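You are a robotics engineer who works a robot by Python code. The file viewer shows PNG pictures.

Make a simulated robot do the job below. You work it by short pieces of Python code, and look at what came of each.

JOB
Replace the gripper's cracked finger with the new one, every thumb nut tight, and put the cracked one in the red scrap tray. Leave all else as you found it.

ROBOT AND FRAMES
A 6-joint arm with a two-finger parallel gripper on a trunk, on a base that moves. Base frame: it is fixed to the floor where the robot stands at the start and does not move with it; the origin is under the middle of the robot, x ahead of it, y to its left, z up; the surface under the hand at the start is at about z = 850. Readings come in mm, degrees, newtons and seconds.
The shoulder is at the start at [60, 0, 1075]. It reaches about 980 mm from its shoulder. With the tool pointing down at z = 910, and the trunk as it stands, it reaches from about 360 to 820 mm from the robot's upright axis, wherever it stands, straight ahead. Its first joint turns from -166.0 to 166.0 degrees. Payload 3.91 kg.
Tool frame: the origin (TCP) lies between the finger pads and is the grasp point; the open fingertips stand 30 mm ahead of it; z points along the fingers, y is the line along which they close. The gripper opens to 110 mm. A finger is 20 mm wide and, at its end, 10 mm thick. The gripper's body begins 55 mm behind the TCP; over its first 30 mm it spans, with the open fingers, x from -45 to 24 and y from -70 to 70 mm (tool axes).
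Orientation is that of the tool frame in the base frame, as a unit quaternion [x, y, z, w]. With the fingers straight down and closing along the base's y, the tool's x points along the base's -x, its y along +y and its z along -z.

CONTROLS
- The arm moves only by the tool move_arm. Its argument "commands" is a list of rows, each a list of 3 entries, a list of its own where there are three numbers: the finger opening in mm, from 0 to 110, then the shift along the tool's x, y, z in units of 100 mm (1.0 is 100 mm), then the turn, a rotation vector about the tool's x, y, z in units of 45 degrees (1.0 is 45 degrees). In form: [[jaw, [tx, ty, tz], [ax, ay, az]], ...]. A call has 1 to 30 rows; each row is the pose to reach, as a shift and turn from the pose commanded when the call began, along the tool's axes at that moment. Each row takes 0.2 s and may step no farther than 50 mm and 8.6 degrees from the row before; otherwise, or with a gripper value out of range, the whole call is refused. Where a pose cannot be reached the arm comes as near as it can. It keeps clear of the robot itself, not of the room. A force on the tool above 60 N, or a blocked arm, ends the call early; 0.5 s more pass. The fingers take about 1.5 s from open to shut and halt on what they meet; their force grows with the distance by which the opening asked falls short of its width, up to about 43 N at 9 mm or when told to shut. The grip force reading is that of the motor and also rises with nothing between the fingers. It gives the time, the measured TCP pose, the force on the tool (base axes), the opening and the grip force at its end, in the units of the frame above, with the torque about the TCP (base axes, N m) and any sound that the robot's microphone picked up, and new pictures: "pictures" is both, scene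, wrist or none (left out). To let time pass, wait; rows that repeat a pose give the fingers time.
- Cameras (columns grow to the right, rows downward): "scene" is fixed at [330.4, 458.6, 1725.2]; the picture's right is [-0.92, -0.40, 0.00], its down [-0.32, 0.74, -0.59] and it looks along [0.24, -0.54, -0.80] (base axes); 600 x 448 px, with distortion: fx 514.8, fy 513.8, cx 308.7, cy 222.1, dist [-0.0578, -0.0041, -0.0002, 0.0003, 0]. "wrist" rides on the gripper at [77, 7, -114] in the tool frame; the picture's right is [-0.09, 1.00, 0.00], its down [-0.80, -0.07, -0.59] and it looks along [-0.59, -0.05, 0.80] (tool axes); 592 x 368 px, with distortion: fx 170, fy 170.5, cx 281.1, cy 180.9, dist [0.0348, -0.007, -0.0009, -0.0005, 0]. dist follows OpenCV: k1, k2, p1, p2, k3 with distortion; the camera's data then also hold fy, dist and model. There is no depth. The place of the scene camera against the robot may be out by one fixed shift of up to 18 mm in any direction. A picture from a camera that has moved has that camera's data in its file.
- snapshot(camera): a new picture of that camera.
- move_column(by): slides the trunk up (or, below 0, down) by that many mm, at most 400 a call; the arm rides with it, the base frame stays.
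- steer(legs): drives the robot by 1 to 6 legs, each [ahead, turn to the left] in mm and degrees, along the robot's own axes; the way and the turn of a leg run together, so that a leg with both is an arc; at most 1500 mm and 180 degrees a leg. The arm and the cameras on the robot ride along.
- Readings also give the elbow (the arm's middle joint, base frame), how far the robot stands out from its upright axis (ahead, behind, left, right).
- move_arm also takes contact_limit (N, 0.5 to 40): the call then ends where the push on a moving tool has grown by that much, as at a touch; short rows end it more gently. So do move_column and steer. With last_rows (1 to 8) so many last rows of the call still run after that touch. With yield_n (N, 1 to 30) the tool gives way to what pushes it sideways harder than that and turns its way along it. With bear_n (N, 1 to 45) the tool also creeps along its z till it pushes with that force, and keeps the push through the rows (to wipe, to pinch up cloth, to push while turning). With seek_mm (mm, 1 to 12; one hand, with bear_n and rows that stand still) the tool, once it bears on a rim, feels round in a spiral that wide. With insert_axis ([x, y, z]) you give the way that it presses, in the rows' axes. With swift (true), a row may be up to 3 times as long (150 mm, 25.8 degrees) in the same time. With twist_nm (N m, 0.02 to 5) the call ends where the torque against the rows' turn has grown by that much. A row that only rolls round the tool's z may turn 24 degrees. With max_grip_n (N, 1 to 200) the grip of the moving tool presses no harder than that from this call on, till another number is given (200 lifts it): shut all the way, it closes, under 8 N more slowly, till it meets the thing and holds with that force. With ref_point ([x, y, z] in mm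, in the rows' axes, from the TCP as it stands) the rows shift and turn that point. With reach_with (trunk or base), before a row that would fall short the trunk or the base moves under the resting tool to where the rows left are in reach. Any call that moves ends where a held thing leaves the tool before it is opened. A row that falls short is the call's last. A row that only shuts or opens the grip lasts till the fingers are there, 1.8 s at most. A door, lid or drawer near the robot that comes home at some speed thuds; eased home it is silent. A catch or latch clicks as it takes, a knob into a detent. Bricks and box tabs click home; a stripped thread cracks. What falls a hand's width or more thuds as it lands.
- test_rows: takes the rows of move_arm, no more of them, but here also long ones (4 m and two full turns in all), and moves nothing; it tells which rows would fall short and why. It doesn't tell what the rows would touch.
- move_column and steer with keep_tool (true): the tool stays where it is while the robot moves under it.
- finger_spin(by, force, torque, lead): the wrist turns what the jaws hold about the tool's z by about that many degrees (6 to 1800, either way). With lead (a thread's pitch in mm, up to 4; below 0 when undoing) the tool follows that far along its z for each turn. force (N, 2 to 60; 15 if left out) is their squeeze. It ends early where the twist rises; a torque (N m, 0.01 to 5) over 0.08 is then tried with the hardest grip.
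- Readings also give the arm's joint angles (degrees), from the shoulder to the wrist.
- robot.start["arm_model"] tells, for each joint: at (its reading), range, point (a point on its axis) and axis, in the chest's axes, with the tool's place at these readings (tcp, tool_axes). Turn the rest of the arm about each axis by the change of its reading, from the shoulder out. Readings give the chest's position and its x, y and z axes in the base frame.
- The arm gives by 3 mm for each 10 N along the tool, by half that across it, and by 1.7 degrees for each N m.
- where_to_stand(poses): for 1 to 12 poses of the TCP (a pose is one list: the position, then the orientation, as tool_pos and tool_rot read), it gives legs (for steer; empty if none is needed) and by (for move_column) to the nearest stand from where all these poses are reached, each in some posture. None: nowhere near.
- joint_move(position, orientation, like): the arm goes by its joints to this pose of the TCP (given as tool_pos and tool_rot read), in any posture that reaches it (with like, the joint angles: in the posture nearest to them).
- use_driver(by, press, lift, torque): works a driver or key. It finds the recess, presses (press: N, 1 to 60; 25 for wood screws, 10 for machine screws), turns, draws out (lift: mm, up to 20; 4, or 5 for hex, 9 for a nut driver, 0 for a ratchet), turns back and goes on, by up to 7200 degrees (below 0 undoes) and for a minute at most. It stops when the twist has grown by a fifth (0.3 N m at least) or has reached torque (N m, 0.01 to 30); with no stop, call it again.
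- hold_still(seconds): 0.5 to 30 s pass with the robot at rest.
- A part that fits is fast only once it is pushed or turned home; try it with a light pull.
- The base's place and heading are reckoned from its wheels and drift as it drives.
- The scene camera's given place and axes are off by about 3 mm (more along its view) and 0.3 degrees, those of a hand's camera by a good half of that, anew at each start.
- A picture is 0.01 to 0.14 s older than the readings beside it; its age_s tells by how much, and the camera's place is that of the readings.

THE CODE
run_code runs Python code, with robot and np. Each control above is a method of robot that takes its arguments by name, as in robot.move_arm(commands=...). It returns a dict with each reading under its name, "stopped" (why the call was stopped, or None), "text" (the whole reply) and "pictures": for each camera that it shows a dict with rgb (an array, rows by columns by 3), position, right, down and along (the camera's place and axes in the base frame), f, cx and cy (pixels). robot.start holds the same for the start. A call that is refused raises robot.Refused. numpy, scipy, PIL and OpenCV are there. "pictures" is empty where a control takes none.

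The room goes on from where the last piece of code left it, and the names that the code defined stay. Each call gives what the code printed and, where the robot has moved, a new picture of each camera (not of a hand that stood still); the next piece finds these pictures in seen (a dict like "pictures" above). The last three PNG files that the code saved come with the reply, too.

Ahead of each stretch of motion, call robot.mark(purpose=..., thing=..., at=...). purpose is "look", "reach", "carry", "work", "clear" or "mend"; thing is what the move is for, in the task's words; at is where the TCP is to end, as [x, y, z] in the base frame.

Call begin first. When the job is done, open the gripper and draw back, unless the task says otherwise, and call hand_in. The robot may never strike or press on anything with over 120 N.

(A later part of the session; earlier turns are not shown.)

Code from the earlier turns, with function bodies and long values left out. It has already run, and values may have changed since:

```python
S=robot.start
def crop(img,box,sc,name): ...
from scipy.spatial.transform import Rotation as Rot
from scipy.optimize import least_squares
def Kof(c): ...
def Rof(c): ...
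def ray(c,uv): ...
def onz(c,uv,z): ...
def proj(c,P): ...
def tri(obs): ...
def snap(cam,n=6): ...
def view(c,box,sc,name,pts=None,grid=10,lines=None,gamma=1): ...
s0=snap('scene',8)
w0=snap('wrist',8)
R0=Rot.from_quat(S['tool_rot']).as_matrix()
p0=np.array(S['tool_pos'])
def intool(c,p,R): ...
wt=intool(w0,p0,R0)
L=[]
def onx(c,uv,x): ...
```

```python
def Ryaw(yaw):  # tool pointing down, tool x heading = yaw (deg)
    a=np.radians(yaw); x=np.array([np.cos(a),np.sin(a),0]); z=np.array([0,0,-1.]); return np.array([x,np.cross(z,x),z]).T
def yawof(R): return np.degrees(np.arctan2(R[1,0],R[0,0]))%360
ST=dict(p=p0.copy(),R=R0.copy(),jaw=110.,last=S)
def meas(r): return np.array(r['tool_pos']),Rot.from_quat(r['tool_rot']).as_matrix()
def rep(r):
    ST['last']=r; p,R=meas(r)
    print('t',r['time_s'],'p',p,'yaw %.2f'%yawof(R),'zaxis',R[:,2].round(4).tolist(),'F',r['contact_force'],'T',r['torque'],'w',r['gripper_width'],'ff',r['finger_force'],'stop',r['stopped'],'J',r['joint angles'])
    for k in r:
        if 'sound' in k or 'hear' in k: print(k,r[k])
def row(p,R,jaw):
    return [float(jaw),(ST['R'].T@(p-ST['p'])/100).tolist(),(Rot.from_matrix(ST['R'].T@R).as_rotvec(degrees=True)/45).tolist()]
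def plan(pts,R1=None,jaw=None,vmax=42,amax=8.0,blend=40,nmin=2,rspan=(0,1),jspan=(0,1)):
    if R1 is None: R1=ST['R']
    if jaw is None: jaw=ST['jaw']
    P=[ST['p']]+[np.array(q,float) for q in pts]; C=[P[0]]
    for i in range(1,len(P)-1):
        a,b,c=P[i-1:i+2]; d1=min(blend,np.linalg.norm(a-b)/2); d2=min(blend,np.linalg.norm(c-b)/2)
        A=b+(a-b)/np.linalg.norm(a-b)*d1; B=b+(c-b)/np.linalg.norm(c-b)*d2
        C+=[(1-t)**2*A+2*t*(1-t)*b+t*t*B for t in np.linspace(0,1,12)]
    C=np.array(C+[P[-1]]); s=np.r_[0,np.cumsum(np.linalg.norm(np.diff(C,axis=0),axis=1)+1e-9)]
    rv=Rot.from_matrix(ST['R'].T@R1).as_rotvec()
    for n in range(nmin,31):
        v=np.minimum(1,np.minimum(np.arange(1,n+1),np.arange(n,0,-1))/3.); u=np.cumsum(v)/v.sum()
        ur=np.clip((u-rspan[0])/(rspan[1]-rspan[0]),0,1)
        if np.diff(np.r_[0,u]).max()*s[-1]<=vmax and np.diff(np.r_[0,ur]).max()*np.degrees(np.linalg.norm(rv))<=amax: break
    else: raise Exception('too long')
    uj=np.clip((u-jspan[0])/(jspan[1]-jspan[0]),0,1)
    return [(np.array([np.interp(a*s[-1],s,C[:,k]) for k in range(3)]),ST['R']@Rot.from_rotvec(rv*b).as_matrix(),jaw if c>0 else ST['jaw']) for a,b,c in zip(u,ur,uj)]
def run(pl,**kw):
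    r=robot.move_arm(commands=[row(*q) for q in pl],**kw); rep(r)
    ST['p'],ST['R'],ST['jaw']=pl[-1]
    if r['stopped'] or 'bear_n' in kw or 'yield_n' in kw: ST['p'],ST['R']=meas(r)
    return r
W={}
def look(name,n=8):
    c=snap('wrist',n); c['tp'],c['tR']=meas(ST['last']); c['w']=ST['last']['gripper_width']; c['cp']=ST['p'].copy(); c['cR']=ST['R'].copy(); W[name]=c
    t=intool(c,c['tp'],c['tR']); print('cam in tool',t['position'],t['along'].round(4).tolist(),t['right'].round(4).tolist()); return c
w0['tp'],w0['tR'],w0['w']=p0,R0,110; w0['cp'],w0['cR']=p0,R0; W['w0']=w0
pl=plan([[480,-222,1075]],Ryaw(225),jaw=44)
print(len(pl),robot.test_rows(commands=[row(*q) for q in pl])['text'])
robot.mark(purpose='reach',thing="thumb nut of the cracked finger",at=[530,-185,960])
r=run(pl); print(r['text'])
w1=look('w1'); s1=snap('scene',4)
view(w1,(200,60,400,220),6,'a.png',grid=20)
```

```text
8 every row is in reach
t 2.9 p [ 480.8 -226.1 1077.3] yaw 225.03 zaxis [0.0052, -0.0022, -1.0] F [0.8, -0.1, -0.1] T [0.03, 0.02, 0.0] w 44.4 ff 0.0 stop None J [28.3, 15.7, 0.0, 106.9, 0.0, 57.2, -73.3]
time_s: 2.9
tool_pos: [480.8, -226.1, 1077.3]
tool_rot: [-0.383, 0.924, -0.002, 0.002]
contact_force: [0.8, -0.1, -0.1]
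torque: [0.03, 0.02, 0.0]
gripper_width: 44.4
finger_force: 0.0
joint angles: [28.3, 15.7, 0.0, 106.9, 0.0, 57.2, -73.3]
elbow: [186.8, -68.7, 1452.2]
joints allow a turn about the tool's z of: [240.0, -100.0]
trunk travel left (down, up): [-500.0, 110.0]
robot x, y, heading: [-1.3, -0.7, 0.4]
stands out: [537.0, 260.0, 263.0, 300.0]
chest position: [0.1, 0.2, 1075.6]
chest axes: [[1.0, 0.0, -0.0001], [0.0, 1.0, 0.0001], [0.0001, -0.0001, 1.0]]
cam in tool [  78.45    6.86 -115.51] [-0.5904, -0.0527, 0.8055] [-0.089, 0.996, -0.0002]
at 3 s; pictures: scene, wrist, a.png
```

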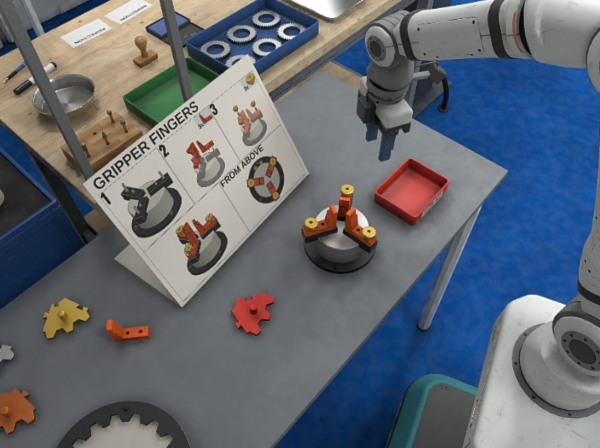

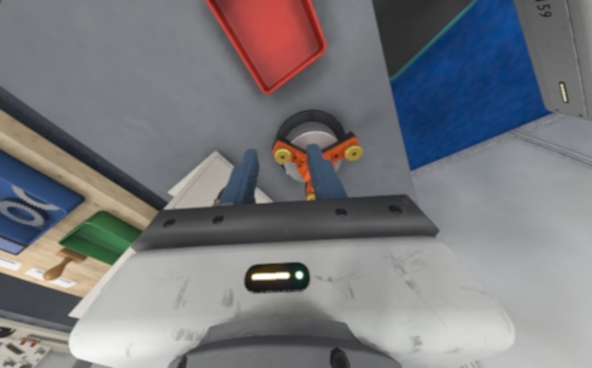

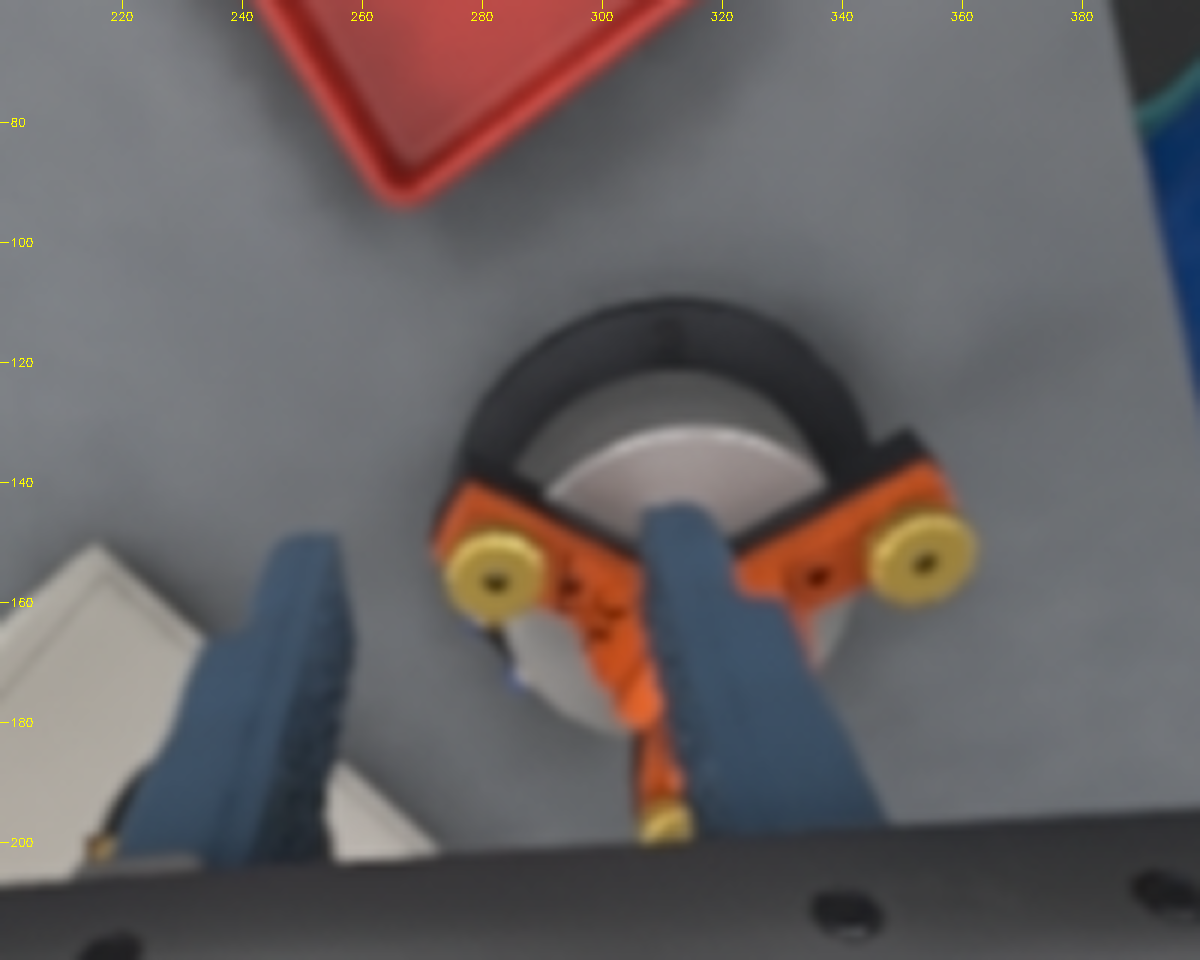

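```python
AM=S['arm_model']
def fk(J,chest=np.array([0,0,1075.])):
    p=np.array(AM['tcp']); R=np.array(AM['tool_axes']).T
    for i in range(6,-1,-1):
        ax=np.array(AM['axis'][i]); 
        if np.linalg.norm(ax)<.5: continue
        Q=Rot.from_rotvec(ax/np.linalg.norm(ax)*np.radians(J[i]-AM['at'][i])).as_matrix(); o=np.array(AM['point'][i])
        p=o+Q@(p-o); R=Q@R
    return p+chest,R
np.set_printoptions(precision=4,suppress=True)
for rr,c in((S,w0),(r,w1)):
    p,R=fk(rr['joint angles']); print('fk',p,yawof(R),R[:,2]); t=intool(c,p,R); print(t['position'],t['along'],t['right'],c['position'])
    t=intool(c,c['cp'],c['cR']); print('vs cmd',t['position'],t['along'],t['right'])
print(r['pictures'].keys(), seen['wrist']['position'], [robot.snapshot(camera='wrist')['pictures']['wrist']['position'] for i in range(3)])
print(robot.snapshot(camera='wrist').keys())
view(w1,(265,100,375,210),10,'a.png')
view(s1,(350,85,430,175),11,'b.png')
```

```text
fk [ 327.6646 -347.7028 1147.4234] 180.00003416691362 [-0.001   0.0011 -1.    ]
[  76.4739    5.6334 -113.997 ] [-0.5938 -0.0529  0.8029] [-0.0875  0.9961  0.0008] [ 251.3 -342.2 1261.5]
vs cmd [  76.7    3.8 -114.7] [-0.593  -0.052   0.8035] [-0.0875  0.9961 -0.0003]
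fk [ 480.2996 -226.4081 1077.5618] 225.0000576372764 [ 0.0033 -0.0018 -1.    ]
[  78.0112    6.8741 -115.1438] [-0.5913 -0.0537  0.8047] [-0.0885  0.996   0.0013] [ 419.9 -276.5 1192.6]
vs cmd [  81.0344    3.9598 -117.6   ] [-0.5921 -0.0566  0.8039] [-0.0885  0.996   0.0048]
dict_keys([]) [ 419.9 -276.5 1192.6] [array([ 419.9, -276.5, 1192.6]), array([ 419.9, -276.5, 1192.6]), array([ 419.9, -276.5, 1192.6])]
dict_keys(['stopped', 'text', 'taken', 'pictures'])
at 3 s; pictures: a.png, b.png
```

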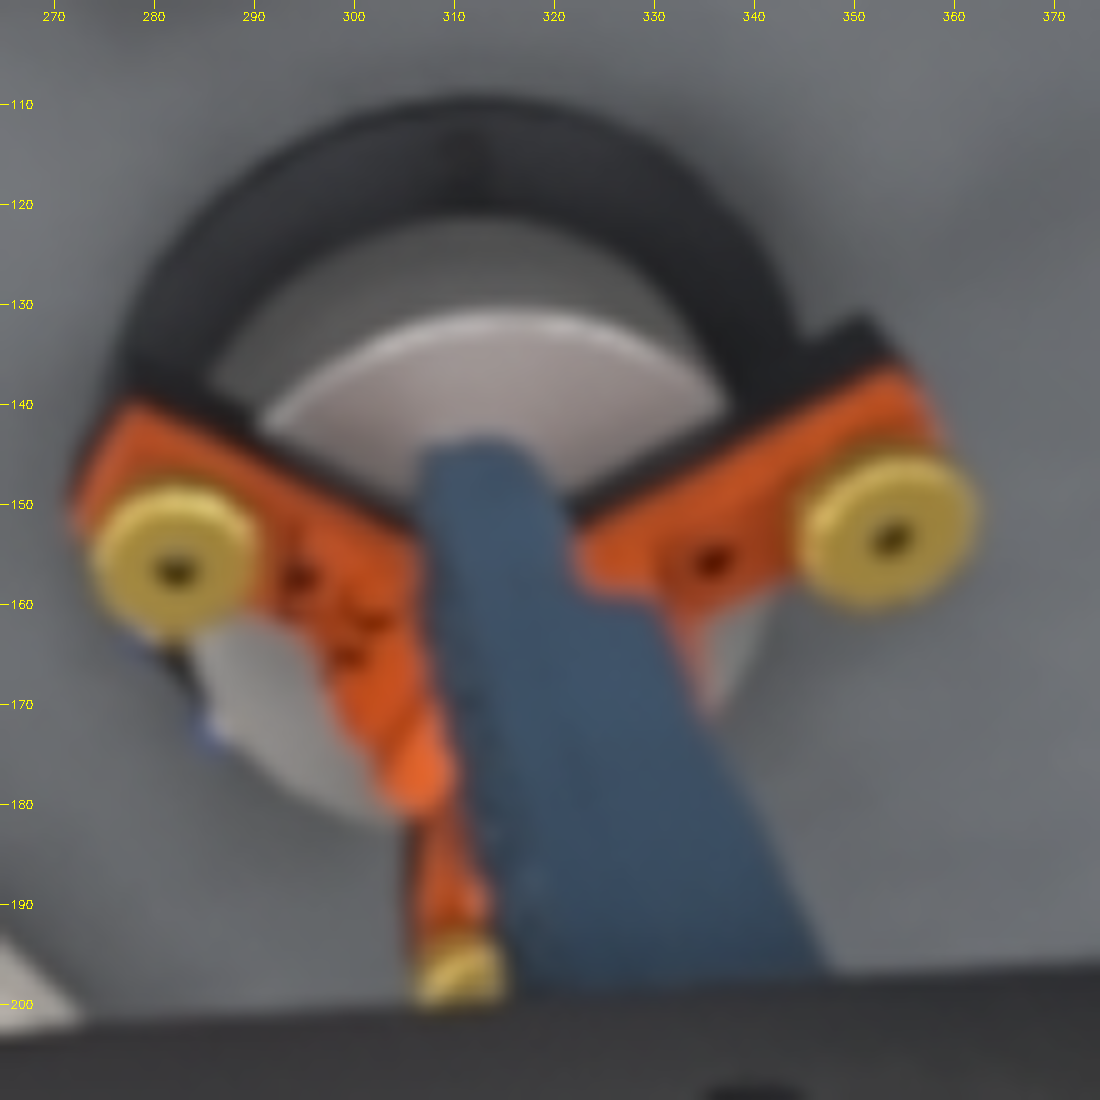

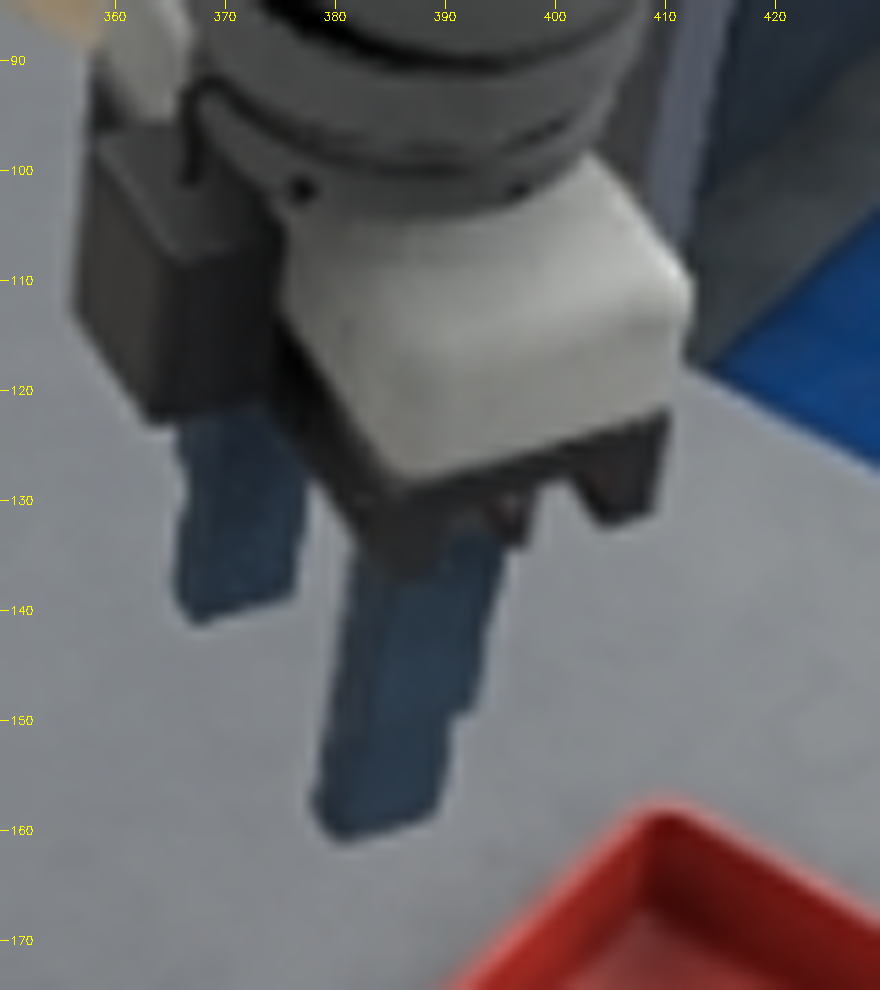

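```python
np.set_printoptions(precision=2,suppress=True)
def pert(c,d):
    e=dict(c); e['position']=c['position']+d[:3]; Q=Rot.from_rotvec(np.radians(d[3:6])).as_matrix()
    U,_,Vt=np.linalg.svd(Rof(c)); M=U@Vt
    for i,k in enumerate(('right','down','along')): e[k]=Q@M[i]
    return e
# gripper model; finger 0 = cracked, 1 = +120deg (left in scene), 2 = +240
names=['cx','cy','ang','rn','zn','rd','zf','re','hw','ri','rt','zt']
g0=np.array([514,-121,282.6,64,937,40,920,77,10,11,20,960.])
def gp(g,k,r_,t_,z):
    a=np.radians(g[2]+120*k); return np.array([g[0]+r_*np.cos(a)-t_*np.sin(a),g[1]+r_*np.sin(a)+t_*np.cos(a),z])
def feat(g,k,n):
    G=dict(zip(names,g))
    return gp(g,k,*{'nut':(G['rn'],0,G['zn']),'dow':(G['rd'],0,G['zf']),'e+':(G['re'],G['hw'],G['zf']),'e-':(G['re'],-G['hw'],G['zf']),
      'ti+':(G['ri'],G['hw'],G['zt']),'ti-':(G['ri'],-G['hw'],G['zt']),'to+':(G['rt'],G['hw'],G['zt']),'to-':(G['rt'],-G['hw'],G['zt'])}[n])
OB={'s':[(0,'nut',346.8,188.3),(2,'nut',368.6,230.9),(1,'nut',310.5,221.8),(1,'dow',322.4,223.7),(2,'dow',357.8,229.5),
   (0,'ti+',338.7,199.6),(0,'ti-',349.2,200.6),(0,'to+',339.3,196.0),(0,'to-',349.8,197),(2,'ti+',345.5,212.6),(2,'ti-',353.3,207.3)][:9]+[(2,'ti-',345.5,212.6),(2,'ti+',352.7,207.2),(2,'to-',348.6,216),(1,'ti+',336.8,212.2),(1,'to+',332.8,213.3),(1,'ti-',333.3,203.6),(1,'to-',329,205)],
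 'w0':[(0,'nut',354.8,189.6),(2,'nut',403.2,158.4),(2,'dow',391.8,163.7)],
 'w1':[(0,'nut',282.3,156.7),(2,'nut',353.8,153.6),(2,'dow',336,155.8),(0,'dow',294.6,157.3)]}
# free points
FP={'t1':([448,-389,880],{'s':(410,157.5),'w0':(269.3,152.3)}),'t2':([346,-359,880],{'s':(448.5,180),'w0':(277,107.5)}),'t3':([385,-225,880],{'s':(415,217.5),'w0':(336.5,120.5)}),
    't4':([486,-255,880],{'s':(375,191.5),'w0':(321.5,162),'w1':(266.5,93.5)}),'card':([644,-261,850],{'s':(308.8,172.6),'w1':(215.5,150)}),'nh':([770,222,860],{'s':(140.2,331),'w0':(455.3,220.7)}),
    'tc':([227,-451,850],{'s':(508,171),'w0':(205.7,38.5)})}
def toolw(c,q): # tool point via camera pose (nominal mount)
    Rc=Rof(c).T; Rt=Rc@Rof(CT); return c['position']+Rt@(np.array(q)-CT['position'])
CT=dict(wt); CT['position']=np.array([77,7,-114.]); CT=pert(CT,np.zeros(6))
TP=[('w0',[10,66,30],(479.2,125.5)),('w0',[-10,66,30],(468.5,122.7)),('w1',[-10,33,30],(380,161.5)),('w1',[10,33,30],(389.3,158.8)),('w1',[-10,-23,30],(367,141.7)),('w1',[10,-23,30],(376.3,139))]
def BA(verbose=True):
    cams=list(OB); fp=list(FP)
    def un(x):
        g=x[:12]; C={k:pert(s0 if k=='s' else W[k],x[12+6*i:18+6*i]) for i,k in enumerate(cams)}; o=12+6*len(cams)
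        return g,C,{k:x[o+3*i:o+3*i+3] for i,k in enumerate(fp)}
    def f(x):
        g,C,P=un(x); e=[]
        for i,k in enumerate(cams):
            d=x[12+6*i:18+6*i]; e+=list(d/([10]*3+[.3]*3 if k=='s' else [1.5]*3+[.25]*3))
            for kk,n,u,v in OB[k]: e+=list((proj(C[k],feat(g,kk,n))[0]-(u,v))/(.25 if n in('nut','dow') else .6))
        for k in fp:
            for c,uv in FP[k][1].items(): e+=list((proj(C[c],P[k])[0]-uv)/.7)
        for c,q,uv in TP: e+=list((proj(C['s'],toolw(C[c],q))[0]-uv)/1.)
        e+=list((g-g0)/50); e+=[(P['tc'][2]-P['card'][2])/2]+[(P[k][2]-P['t1'][2]) for k in('t2','t3','t4')]
        return np.array(e)
    x0=np.r_[g0,np.zeros(6*len(cams)),np.ravel([FP[k][0] for k in fp])]
    o=least_squares(f,x0,loss='soft_l1'); g,C,P=un(o.x)
    if verbose:
        print(dict(zip(names,g.round(1).tolist()))); print(o.x[12:12+6*len(cams)].reshape(-1,6)); print(P); print(o.cost,np.round(o.fun,1))
        print('nuts',[feat(g,k,'nut') for k in range(3)])
    return g,C,P
g,C,P=BA()
```

```text
{'cx': 506.8, 'cy': -128.7, 'ang': 282.6, 'rn': 64.5, 'zn': 950.8, 'rd': 40.4, 'zf': 933.4, 're': 77.0, 'hw': 10.3, 'ri': 15.3, 'rt': 23.7, 'zt': 973.0}
[[-6.42 -4.45 14.11 -0.21  0.09  0.07]
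 [-0.66 -0.4   0.58 -0.05  0.04 -0.07]
 [ 0.84  0.52 -0.88  0.03 -0.12 -0.04]]
{'t1': array([ 439.09, -389.66,  884.15]), 't2': array([ 339.63, -359.45,  884.17]), 't3': array([ 378.24, -231.36,  883.55]), 't4': array([ 477.82, -261.43,  884.34]), 'card': array([ 643.09, -279.48,  852.75]), 'nh': array([767.96, 211.81, 860.81]), 'tc': array([ 219.49, -477.67,  851.97])}
11.65579243009829 [-0.6 -0.4  1.4 -0.7  0.3  0.2  0.7 -0.5  0.2  0.2 -0.2 -0.4 -1.1  0.6
  0.1  0.1 -0.2 -0.9  0.   0.2 -0.1 -0.4  0.1  0.6  0.1  1.4 -0.6 -0.5
  0.8 -0.4  0.5 -0.2  0.1 -0.1 -0.1  0.6  0.1  0.2 -0.4 -0.3  0.4 -0.2
  0.1 -0.3  1.8 -0.  -0.1 -0.5 -0.8  0.8  0.6  0.3 -0.6  0.1 -0.5 -0.2
 -0.2 -0.4 -0.7  0.1  0.4 -0.2  0.5  0.6 -0.5  0.5 -0.5 -0.3  0.2  0.3
 -0.1  0.3  0.5 -1.   0.9  0.3  0.3  0.3 -0.9 -0.3 -0.   0.5 -0.2  0.4
 -0.2 -0.2 -0.1 -0.1  0.1 -0.3 -0.2 -1.   0.3 -0.3 -0.2  0.6 -0.6  0.2
 -0.3  0.1  0.2 -0.  -0.2 -0.3 -0.  -0.3 -0.1 -0.2 -0.   0.   0.3  0.
  0.3  0.   0.   0.1  0.1  0.3 -0.4  0.  -0.6  0.2]
nuts [array([ 520.87, -191.73,  950.76]), array([554.33, -85.05, 950.76]), array([ 445.21, -109.41,  950.76])]
at 3 s; pictures: none, as the robot has not moved
```

```python
ST['p']=np.array([480.4,-225.3,1076.6])  # best estimate of the commanded pose
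robot.mark(purpose='reach',thing="thumb nut of the cracked finger",at=[521,-192,972])
r=run(plan([[520.9,-191.7,1030],[520.9,-191.7,1003]],Ryaw(225),jaw=34,vmax=30))
w2=look('w2'); s2=snap('scene',4)
print(fk(r['joint angles'])[0],toolw(w2,[0,0,0]))
view(w2,(240,75,400,205),7,'a.png',pts=proj(w2,[feat(g,k,n) for k in range(3) for n in('nut','dow','e+','e-','to+','to-')]))
view(s2,(295,135,395,255),9,'b.png')
```

```text
t 5.0 p [ 520.2 -191.6 1003.7] yaw 225.03 zaxis [0.0052, -0.0022, -1.0] F [-0.8, 0.7, 0.4] T [0.02, -0.01, 0.04] w 34.3 ff 0.1 stop None J [22.5, 23.8, 0.0, 107.9, -0.1, 48.1, -67.5]
cam in tool [  76.61    6.16 -113.4 ] [-0.5901, -0.0525, 0.8057] [-0.0893, 0.996, -0.0005]
[ 520.06 -190.94 1003.04] [ 520.82 -192.26 1002.82]
at 5 s; pictures: scene, wrist, a.png, b.png
```

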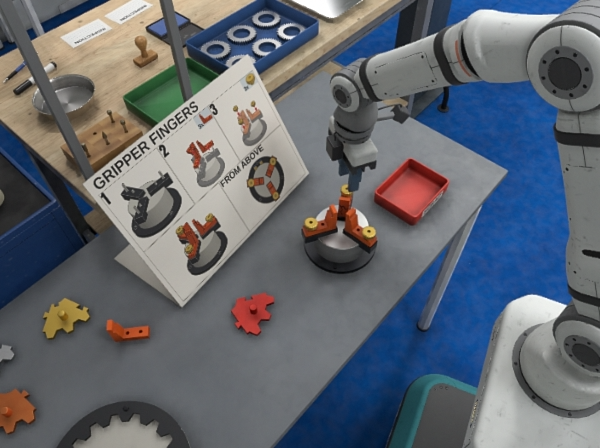

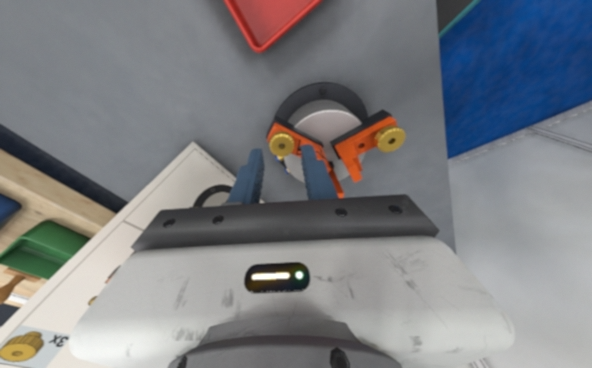

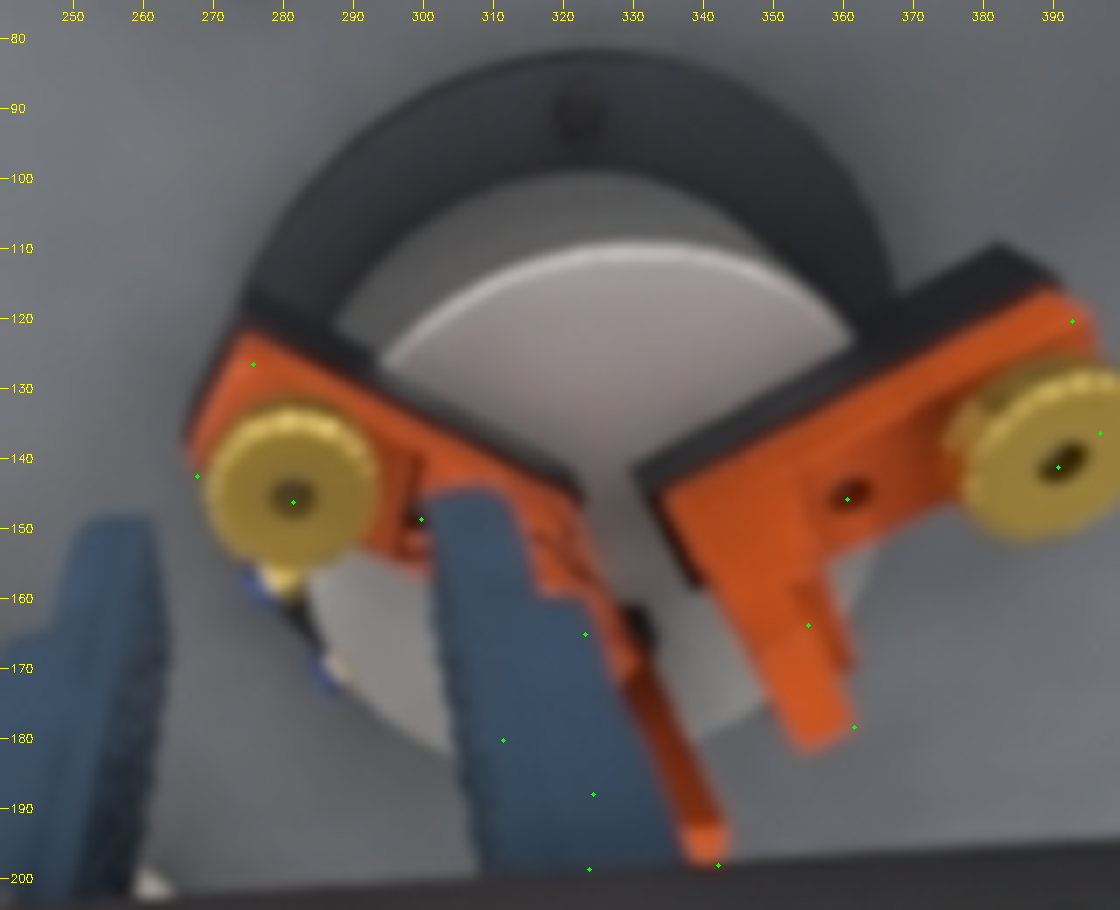

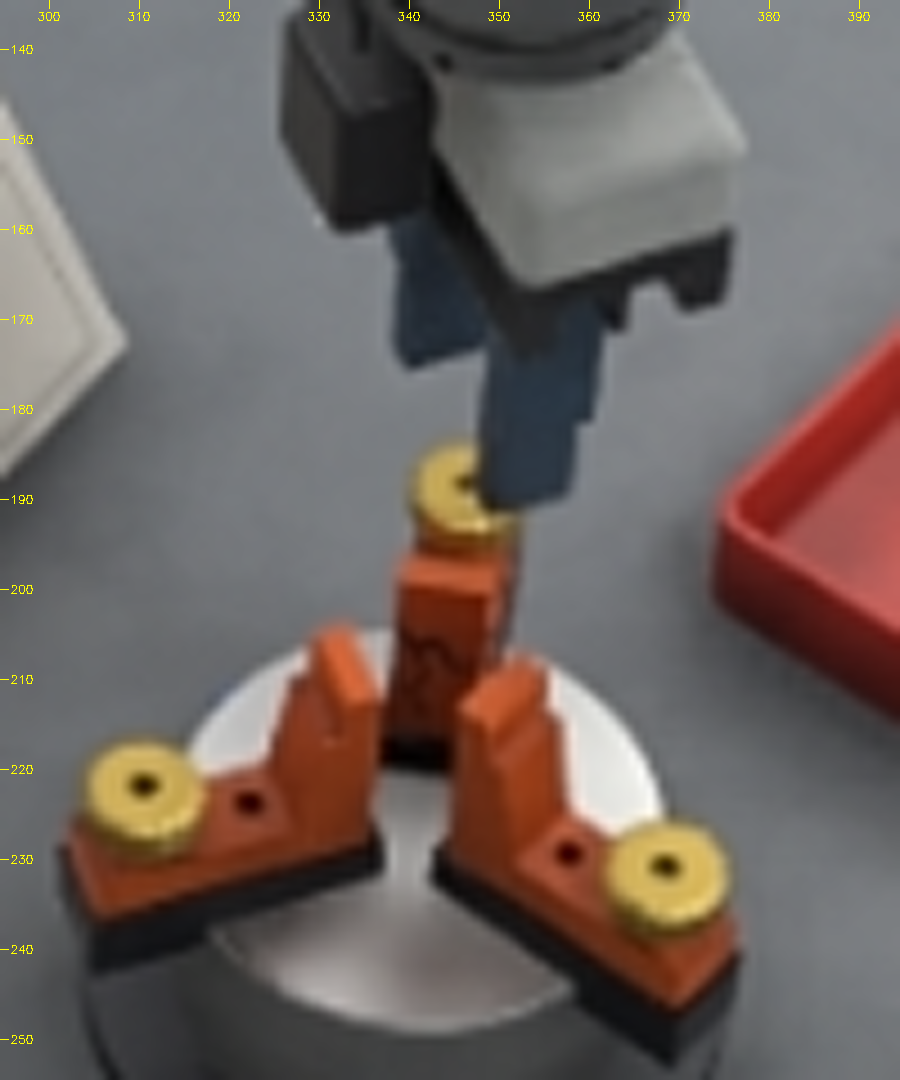

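```python
from scipy.ndimage import map_coordinates,gaussian_filter1d
def samp(img,pts): return np.stack([map_coordinates(img[...,k].astype(float),[pts[:,1],pts[:,0]],order=3,mode='nearest') for k in range(3)],-1)
from scipy.ndimage import spline_filter
def pre(c):
    if 'sp' not in c: c['sp']=[spline_filter(c['rgb'][...,k].astype(float)) for k in range(3)]
    return c['sp']
def samp(c,pts): return np.stack([map_coordinates(s,[pts[:,1],pts[:,0]],order=3,mode='nearest',prefilter=False) for s in pre(c)],-1)
def edge(c,p,n,rng=3,wv=None):
    t=np.arange(-rng-1,rng+1.01,.1); v=samp(c,p+t[:,None]*n)
    d=gaussian_filter1d(v,6,axis=0,order=1)*10
    m=np.linalg.norm(d,axis=1) if wv is None else d@np.array(wv,float)
    m[np.abs(t)>rng]=0; i=m.argmax()
    return p+t[i]*n,m[i],abs(t[i])<rng-.15
def fsegs(w,s,zt=30,hx=10,th=10):
    y=s*w/2
    return {'tip':([hx,y+s*2.5,zt],[hx,y+s*7.5,zt]),'bot':([hx-3,y,zt],[-hx+3,y,zt]),'far':([-hx,y,zt-5],[-hx,y,-14]),'out':([hx,y+s*th,zt-5],[hx,y+s*th,8])}
for k in('w0','w1','w2'):
    L=[proj(CT,list(v)) for s in(1,-1) for v in fsegs(W[k]['w'],s).values()]
view(w2,(230,125,340,210),10,'a.png',lines=L,gamma=.7)
ED=[]
for k in('w0','w1','w2'):
    for s in(1,-1):
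        for nme,(a,b) in fsegs(W[k]['w'],s).items():
            q=proj(CT,np.linspace(a,b,6)); d=q[-1]-q[0]; n=np.array([-d[1],d[0]])/np.linalg.norm(d)
            for j,p in enumerate(q):
                e,m,ok=edge(W[k],p,n,3.5)
                if ok and m>8: ED.append((k,s,nme,j,e,n))
def ffit(x,show=False):
    c=pert(CT,x[:6]); e=[]
    for k,s,nme,j,p,n in ED:
        a,b=fsegs({'w0':110,'w1':44.2,'w2':34.2}[k]+x[6],s,30+x[7],10+x[8],10+x[9])[nme]
        e.append((proj(c,np.linspace(a,b,6)[j])[0]-p)@n/.5)
    return np.r_[e,x/np.array([2,2,2.5,.2,.2,.2,1,.7,.5,2])]
o=least_squares(ffit,np.zeros(10),loss='soft_l1'); print(o.x)
import collections
D=collections.defaultdict(list)
for E,e in zip(ED,o.fun): D[E[:3]].append(round(e*.5,1))
for k,v in D.items(): print(k,[float(a) for a in v])
CT2=pert(CT,o.x[:6]); print(CT2['position'],proj(CT2,[[0,0,30],[0,0,52]]),proj(CT,[[0,0,30],[0,0,52]]))
```

```text
[-1.12 -1.04  1.83 -0.04 -0.03  0.04  1.68 -0.09 -0.36 -0.46]
('w0', 1, 'tip') [-0.3, -0.1, 0.0, 0.0, 0.0, 0.2]
('w0', 1, 'bot') [0.2, -0.0, 0.3, -0.1, -1.0, -1.5]
('w0', 1, 'far') [-4.0, -6.1, -0.5, -0.1]
('w0', 1, 'out') [-0.0, 0.6, 0.5, 0.6, 0.5]
('w0', -1, 'tip') [0.4, 0.2, -0.0, -0.1, -0.1, -0.0]
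('w0', -1, 'bot') [-0.1, -0.2, -0.2, -0.2, -0.2, -0.1]
('w0', -1, 'far') [-0.2, -0.2, -0.1, -0.3, -0.1, -0.2]
('w0', -1, 'out') [-0.7, 2.9, 0.7, 0.3, 0.6, 1.2]
('w1', 1, 'tip') [-0.1, 0.0, 0.0, 0.0, 0.2, 0.3]
('w1', 1, 'bot') [-0.0, -0.0, -0.1, 0.1, 0.0, -0.0]
('w1', 1, 'far') [0.1, 0.5, 0.4, -0.1, -5.2, -0.1]
('w1', 1, 'out') [-0.3, 0.2, 0.7, 0.7, 1.0, 0.4]
('w1', -1, 'tip') [-0.1, -0.1, -0.2, -0.2, -0.1, 0.0]
('w1', -1, 'bot') [0.1, -0.1, -0.1, -0.2, -0.1, -0.3]
('w1', -1, 'far') [-0.1, -0.1, -0.4, -0.1, -0.4, 0.6]
('w1', -1, 'out') [0.2, 0.2, 0.2, 0.3, 0.4, 1.2]
('w2', 1, 'tip') [-0.6, -0.4, -0.2, 0.0, 0.0, 0.0]
('w2', 1, 'bot') [-4.0, -0.4, -0.2, 0.0, -0.0, 0.2]
('w2', 1, 'far') [0.2, 0.1, 0.0, -0.1, -0.4, -0.2]
('w2', 1, 'out') [-0.5, 0.1, 0.3, 0.3, 0.1, 0.1]
('w2', -1, 'tip') [0.0, 0.0, -0.2, -0.2, -0.1, 0.0]
('w2', -1, 'bot') [0.1, -0.1, 0.0, -0.2, -0.1, -0.1]
('w2', -1, 'far') [0.0, 0.1, 0.0, -0.1, -0.4, -0.4]
('w2', -1, 'out') [0.0, 0.1, 0.0, 0.1, 0.1, 0.4]
[  75.88    5.96 -112.17] [[281.76 155.72]
 [281.67 145.57]] [[280.82 156.  ]
 [280.84 145.96]]
at 5 s; pictures: a.png
```

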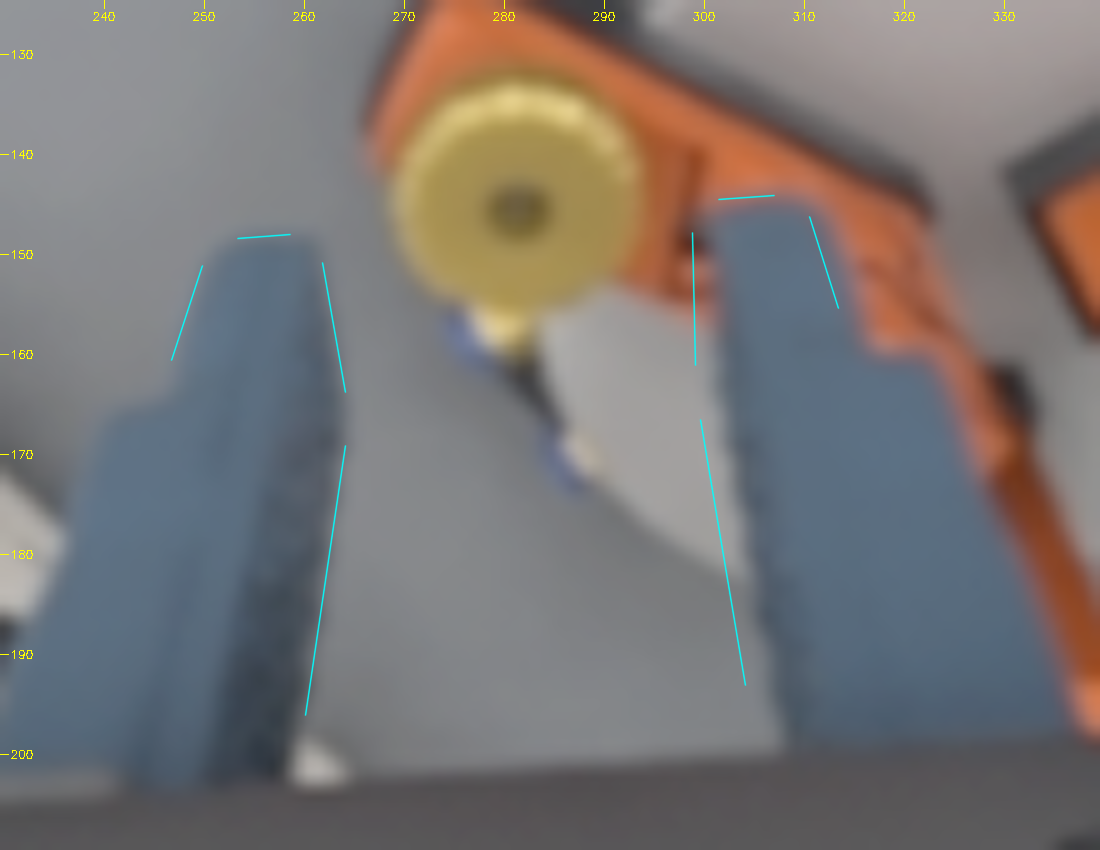

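```python
def fromtool(c,p,R):
    d=dict(c); d['position']=p+R@CT2['position']
    for k in('right','down','along'): d[k]=R@CT2[k]
    return d
def fixcam(name,J):
    c=W[name]
    if 'bp' in c: return c
    pc=toolw(c,[0,0,0]); Rc=Rof(pert(c,np.zeros(6))).T@Rof(CT); pf,Rf=fk(J)
    p=(pc+pf+c['tp'])/3; R=Rot.from_matrix(np.array([Rc,Rf,c['tR']])).mean().as_matrix()
    d=fromtool(c,p,R); d['bp'],d['bR']=p,R; d['J']=J; W[name]=d; print(name,'cam',pc,'fk',pf,'read',c['tp'],'mean',p,'yaw %.2f'%yawof(R),R[:,2].round(4).tolist()); return d
w0=fixcam('w0',S['joint angles']); w1=fixcam('w1',[28.3,15.7,0,106.9,0,57.2,-73.3]); w2=fixcam('w2',r['joint angles'])
def toolw2(c,q=(0,0,0)):
    Rt=Rof(c).T@Rof(CT2); return c['position']+Rt@(np.array(q)-CT2['position'])
def totool(c,Pw):
    Rt=Rof(c).T@Rof(CT2); return Rt.T@(np.array(Pw)-toolw2(c))
toolw0=toolw
OB['w2']=[(0,'nut',281.5,145.8),(2,'nut',391.4,140.6),(2,'dow',361.2,145.4),(2,'to-',362,178.5),(2,'ti-',354.5,183)]
TP+=[('w2',[-10,27.5,30],(349.3,191.4)),('w2',[10,27.5,30],(358,189.3)),('w2',[-10,-18,30],(339.8,175.7))]
toolw=toolw2; g,C,P=BA(); toolw=toolw0
print('nut in tool',totool(C['w2'],feat(g,0,'nut')))
# nut rim size
def circ(cn,rad,n=36): return np.array([cn+rad*np.array([np.cos(a),np.sin(a),0]) for a in np.linspace(0,2*np.pi,n+1)])
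L=[proj(C['w2'],circ(feat(g,k,'nut')-[0,0,dz],rr)) for k in(0,2) for dz,rr in((1,12),(6,12),(17,7))]
view(w2,(360,105,420,165),16,'a.png',lines=L,gamma=.8)
view(w2,(360,105,420,165),16,'b.png',gamma=.8)
view(w2,(0,310,80,368),12,'c.png',gamma=.8)
```

```text
w0 cam [ 328.3  -349.21 1147.5 ] fk [ 327.66 -347.7  1147.42] read [ 328.  -346.  1146.8] mean [ 327.99 -347.64 1147.24] yaw 180.00 [-0.0003, 0.0004, -1.0]
w1 cam [ 479.67 -227.55 1078.55] fk [ 480.3  -226.41 1077.56] read [ 480.8 -226.1 1077.3] mean [ 480.26 -226.69 1077.8 ] yaw 224.99 [0.0038, -0.0028, -1.0]
w2 cam [ 520.82 -192.26 1002.82] fk [ 520.06 -190.94 1003.04] read [ 520.2 -191.6 1003.7] mean [ 520.36 -191.6  1003.19] yaw 225.01 [0.0035, -0.003, -1.0]
{'cx': 507.3, 'cy': -128.5, 'ang': 282.6, 'rn': 64.4, 'zn': 950.0, 'rd': 40.4, 'zf': 932.8, 're': 77.0, 'hw': 10.5, 'ri': 15.2, 'rt': 23.4, 'zt': 972.6}
[[-6.44 -6.01 12.82 -0.13  0.01  0.05]
 [-0.34 -0.28  0.6  -0.03  0.03 -0.07]
 [ 0.29  0.22 -0.4   0.01 -0.    0.03]
 [ 0.18  0.19 -0.4  -0.   -0.01 -0.06]]
{'t1': array([ 439.55, -388.48,  883.67]), 't2': array([ 340.43, -358.29,  883.69]), 't3': array([ 379.04, -230.7 ,  883.06]), 't4': array([ 478.46, -260.55,  883.88]), 'card': array([ 642.91, -278.2 ,  852.7 ]), 'nh': array([768.59, 211.39, 860.57]), 'tc': array([ 220.74, -475.74,  851.88])}
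12.634776757745227 [-0.6 -0.6  1.3 -0.4  0.   0.2  0.6 -0.3  0.   0.2 -0.  -0.1 -1.1  0.6
  0.1 -0.1 -0.4 -1.1  0.1 -0.  -0.3 -0.5  0.1  0.5 -0.1  1.3 -0.6 -0.7
  0.5 -0.6  0.5 -0.2  0.3 -0.2 -0.2  0.4  0.2 -0.1 -0.2 -0.2  0.4 -0.1
  0.1 -0.3  1.8  0.1 -0.1 -0.6 -0.7  0.7  0.2  0.1 -0.3  0.  -0.   0.1
 -0.4 -0.5 -0.3 -0.   0.7 -0.2  0.2  0.6  0.1  0.1 -0.3 -0.  -0.  -0.2
  0.2  0.   0.1  0.2 -0.2  0.   0.3  0.1 -0.4 -1.6 -0.5  0.5 -0.5 -0.3
  0.2  0.2 -0.1  0.2  0.5 -1.1  1.   0.3  0.2  0.4 -0.8 -0.2 -0.   0.4
 -0.1  0.6 -0.4 -0.1 -0.1 -0.1  0.1 -0.2 -0.3 -1.1  0.3 -0.4  0.1  0.7
 -0.4  0.3  0.1  0.1  0.5 -0.   0.  -0.3  0.2 -0.3 -0.3  0.8  0.4  0.
 -0.1  0.  -0.1 -0.2 -0.   0.   0.3  0.   0.3  0.   0.   0.1  0.1  0.3
 -0.4  0.  -0.6  0.2]
nuts [array([ 521.38, -191.33,  949.99]), array([554.74, -84.95, 949.99]), array([ 445.93, -109.25,  949.99])]
nut in tool [-0.62 -0.18 52.81]
at 5 s; pictures: a.png, b.png, c.png
```

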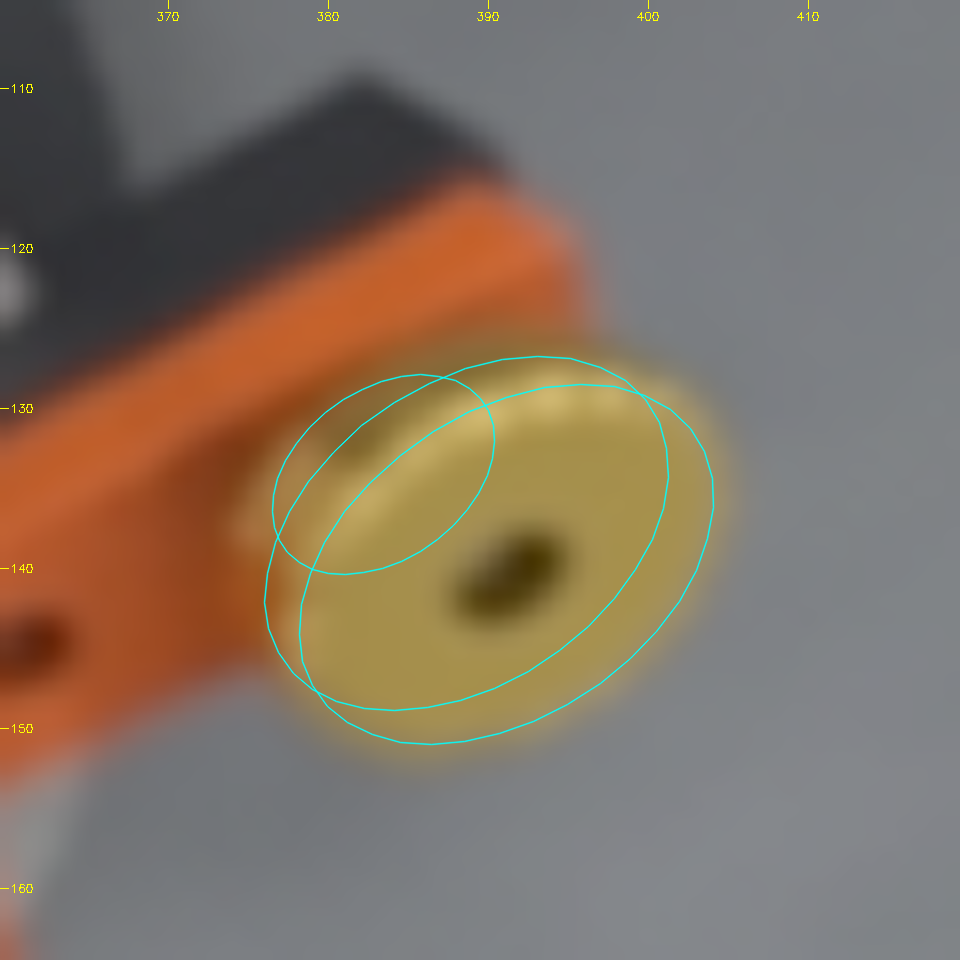

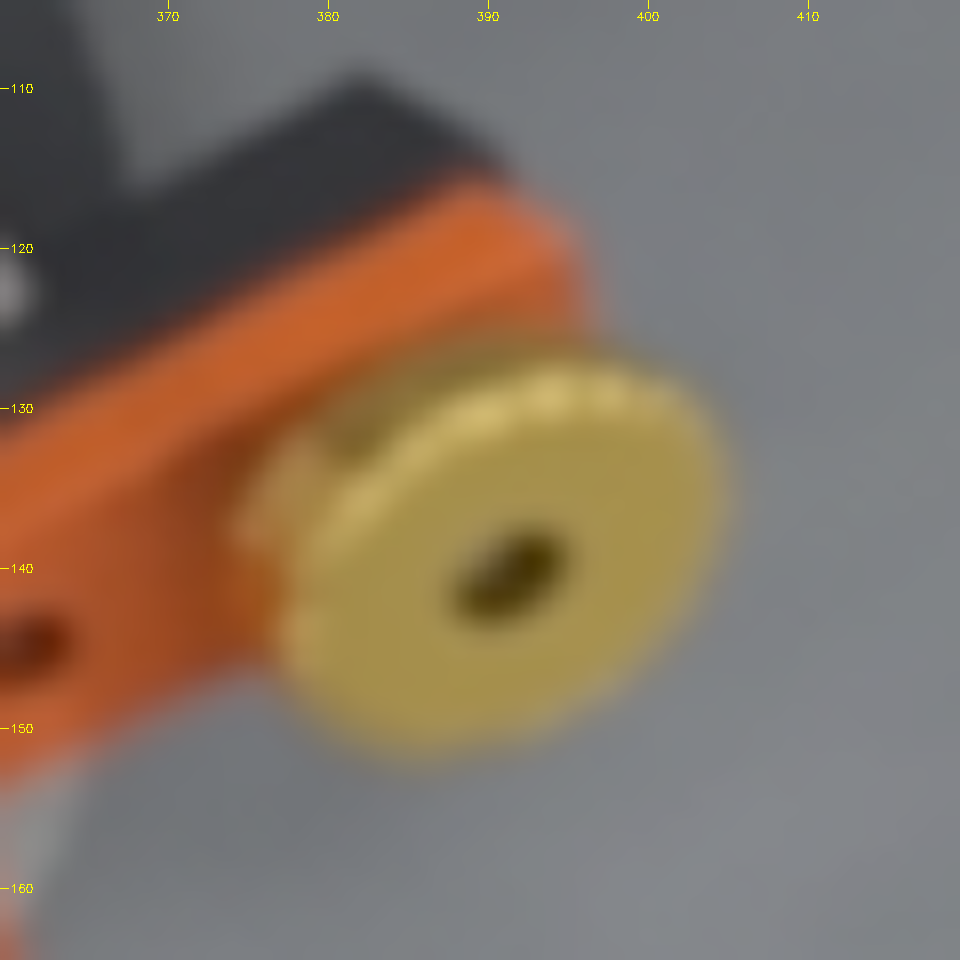

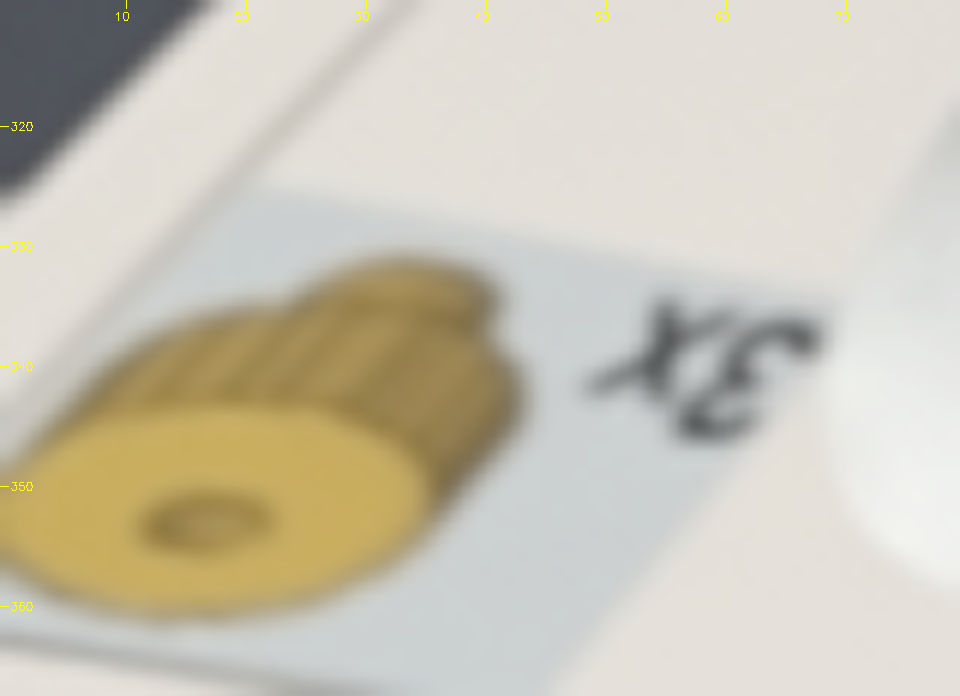

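```python
def setpose(c): ST['p']=toolw2(c); ST['R']=Rof(c).T@Rof(CT2)
setpose(C['w2'])
N0=feat(g,0,'nut')
robot.mark(purpose='reach',thing="thumb nut of the cracked finger",at=(N0+[0,0,20]).tolist())
r=run(plan([N0+[0,0,20]],Ryaw(225),vmax=12),contact_limit=8)
def lk(name,n=8):
    c=snap('wrist',n); c['tp'],c['tR']=meas(ST['last']); c['w']=ST['last']['gripper_width']; W[name]=c
    return fixcam(name,ST['last']['joint angles'])
w3=lk('w3')
view(w3,(240,110,330,200),11,'a.png',pts=proj(CT2,[[0,0,20]]),lines=[proj(CT2,circ(np.array([0,0,20]),12.5))])
view(w3,(330,90,440,200),9,'b.png',pts=proj(w3,[feat(g,k,n) for k in range(3) for n in('nut','dow','e+','e-','to+','to-')]))
```

```text
t 6.7 p [ 520.9 -189.5  968.9] yaw 224.92 zaxis [-0.0023, 0.0055, -1.0] F [0.3, 0.0, -0.2] T [-0.02, 0.03, -0.02] w 34.3 ff 0.0 stop None J [22.5, 26.9, 0.0, 109.2, 0.4, 44.0, -67.8]
w3 cam [ 518.68 -190.42  969.29] fk [ 520.54 -189.78  969.45] read [ 520.9 -189.5  968.9] mean [ 520.04 -189.9   969.21] yaw 224.98 [-0.0012, 0.0049, -1.0]
at 7 s; pictures: scene, wrist, a.png, b.png
```

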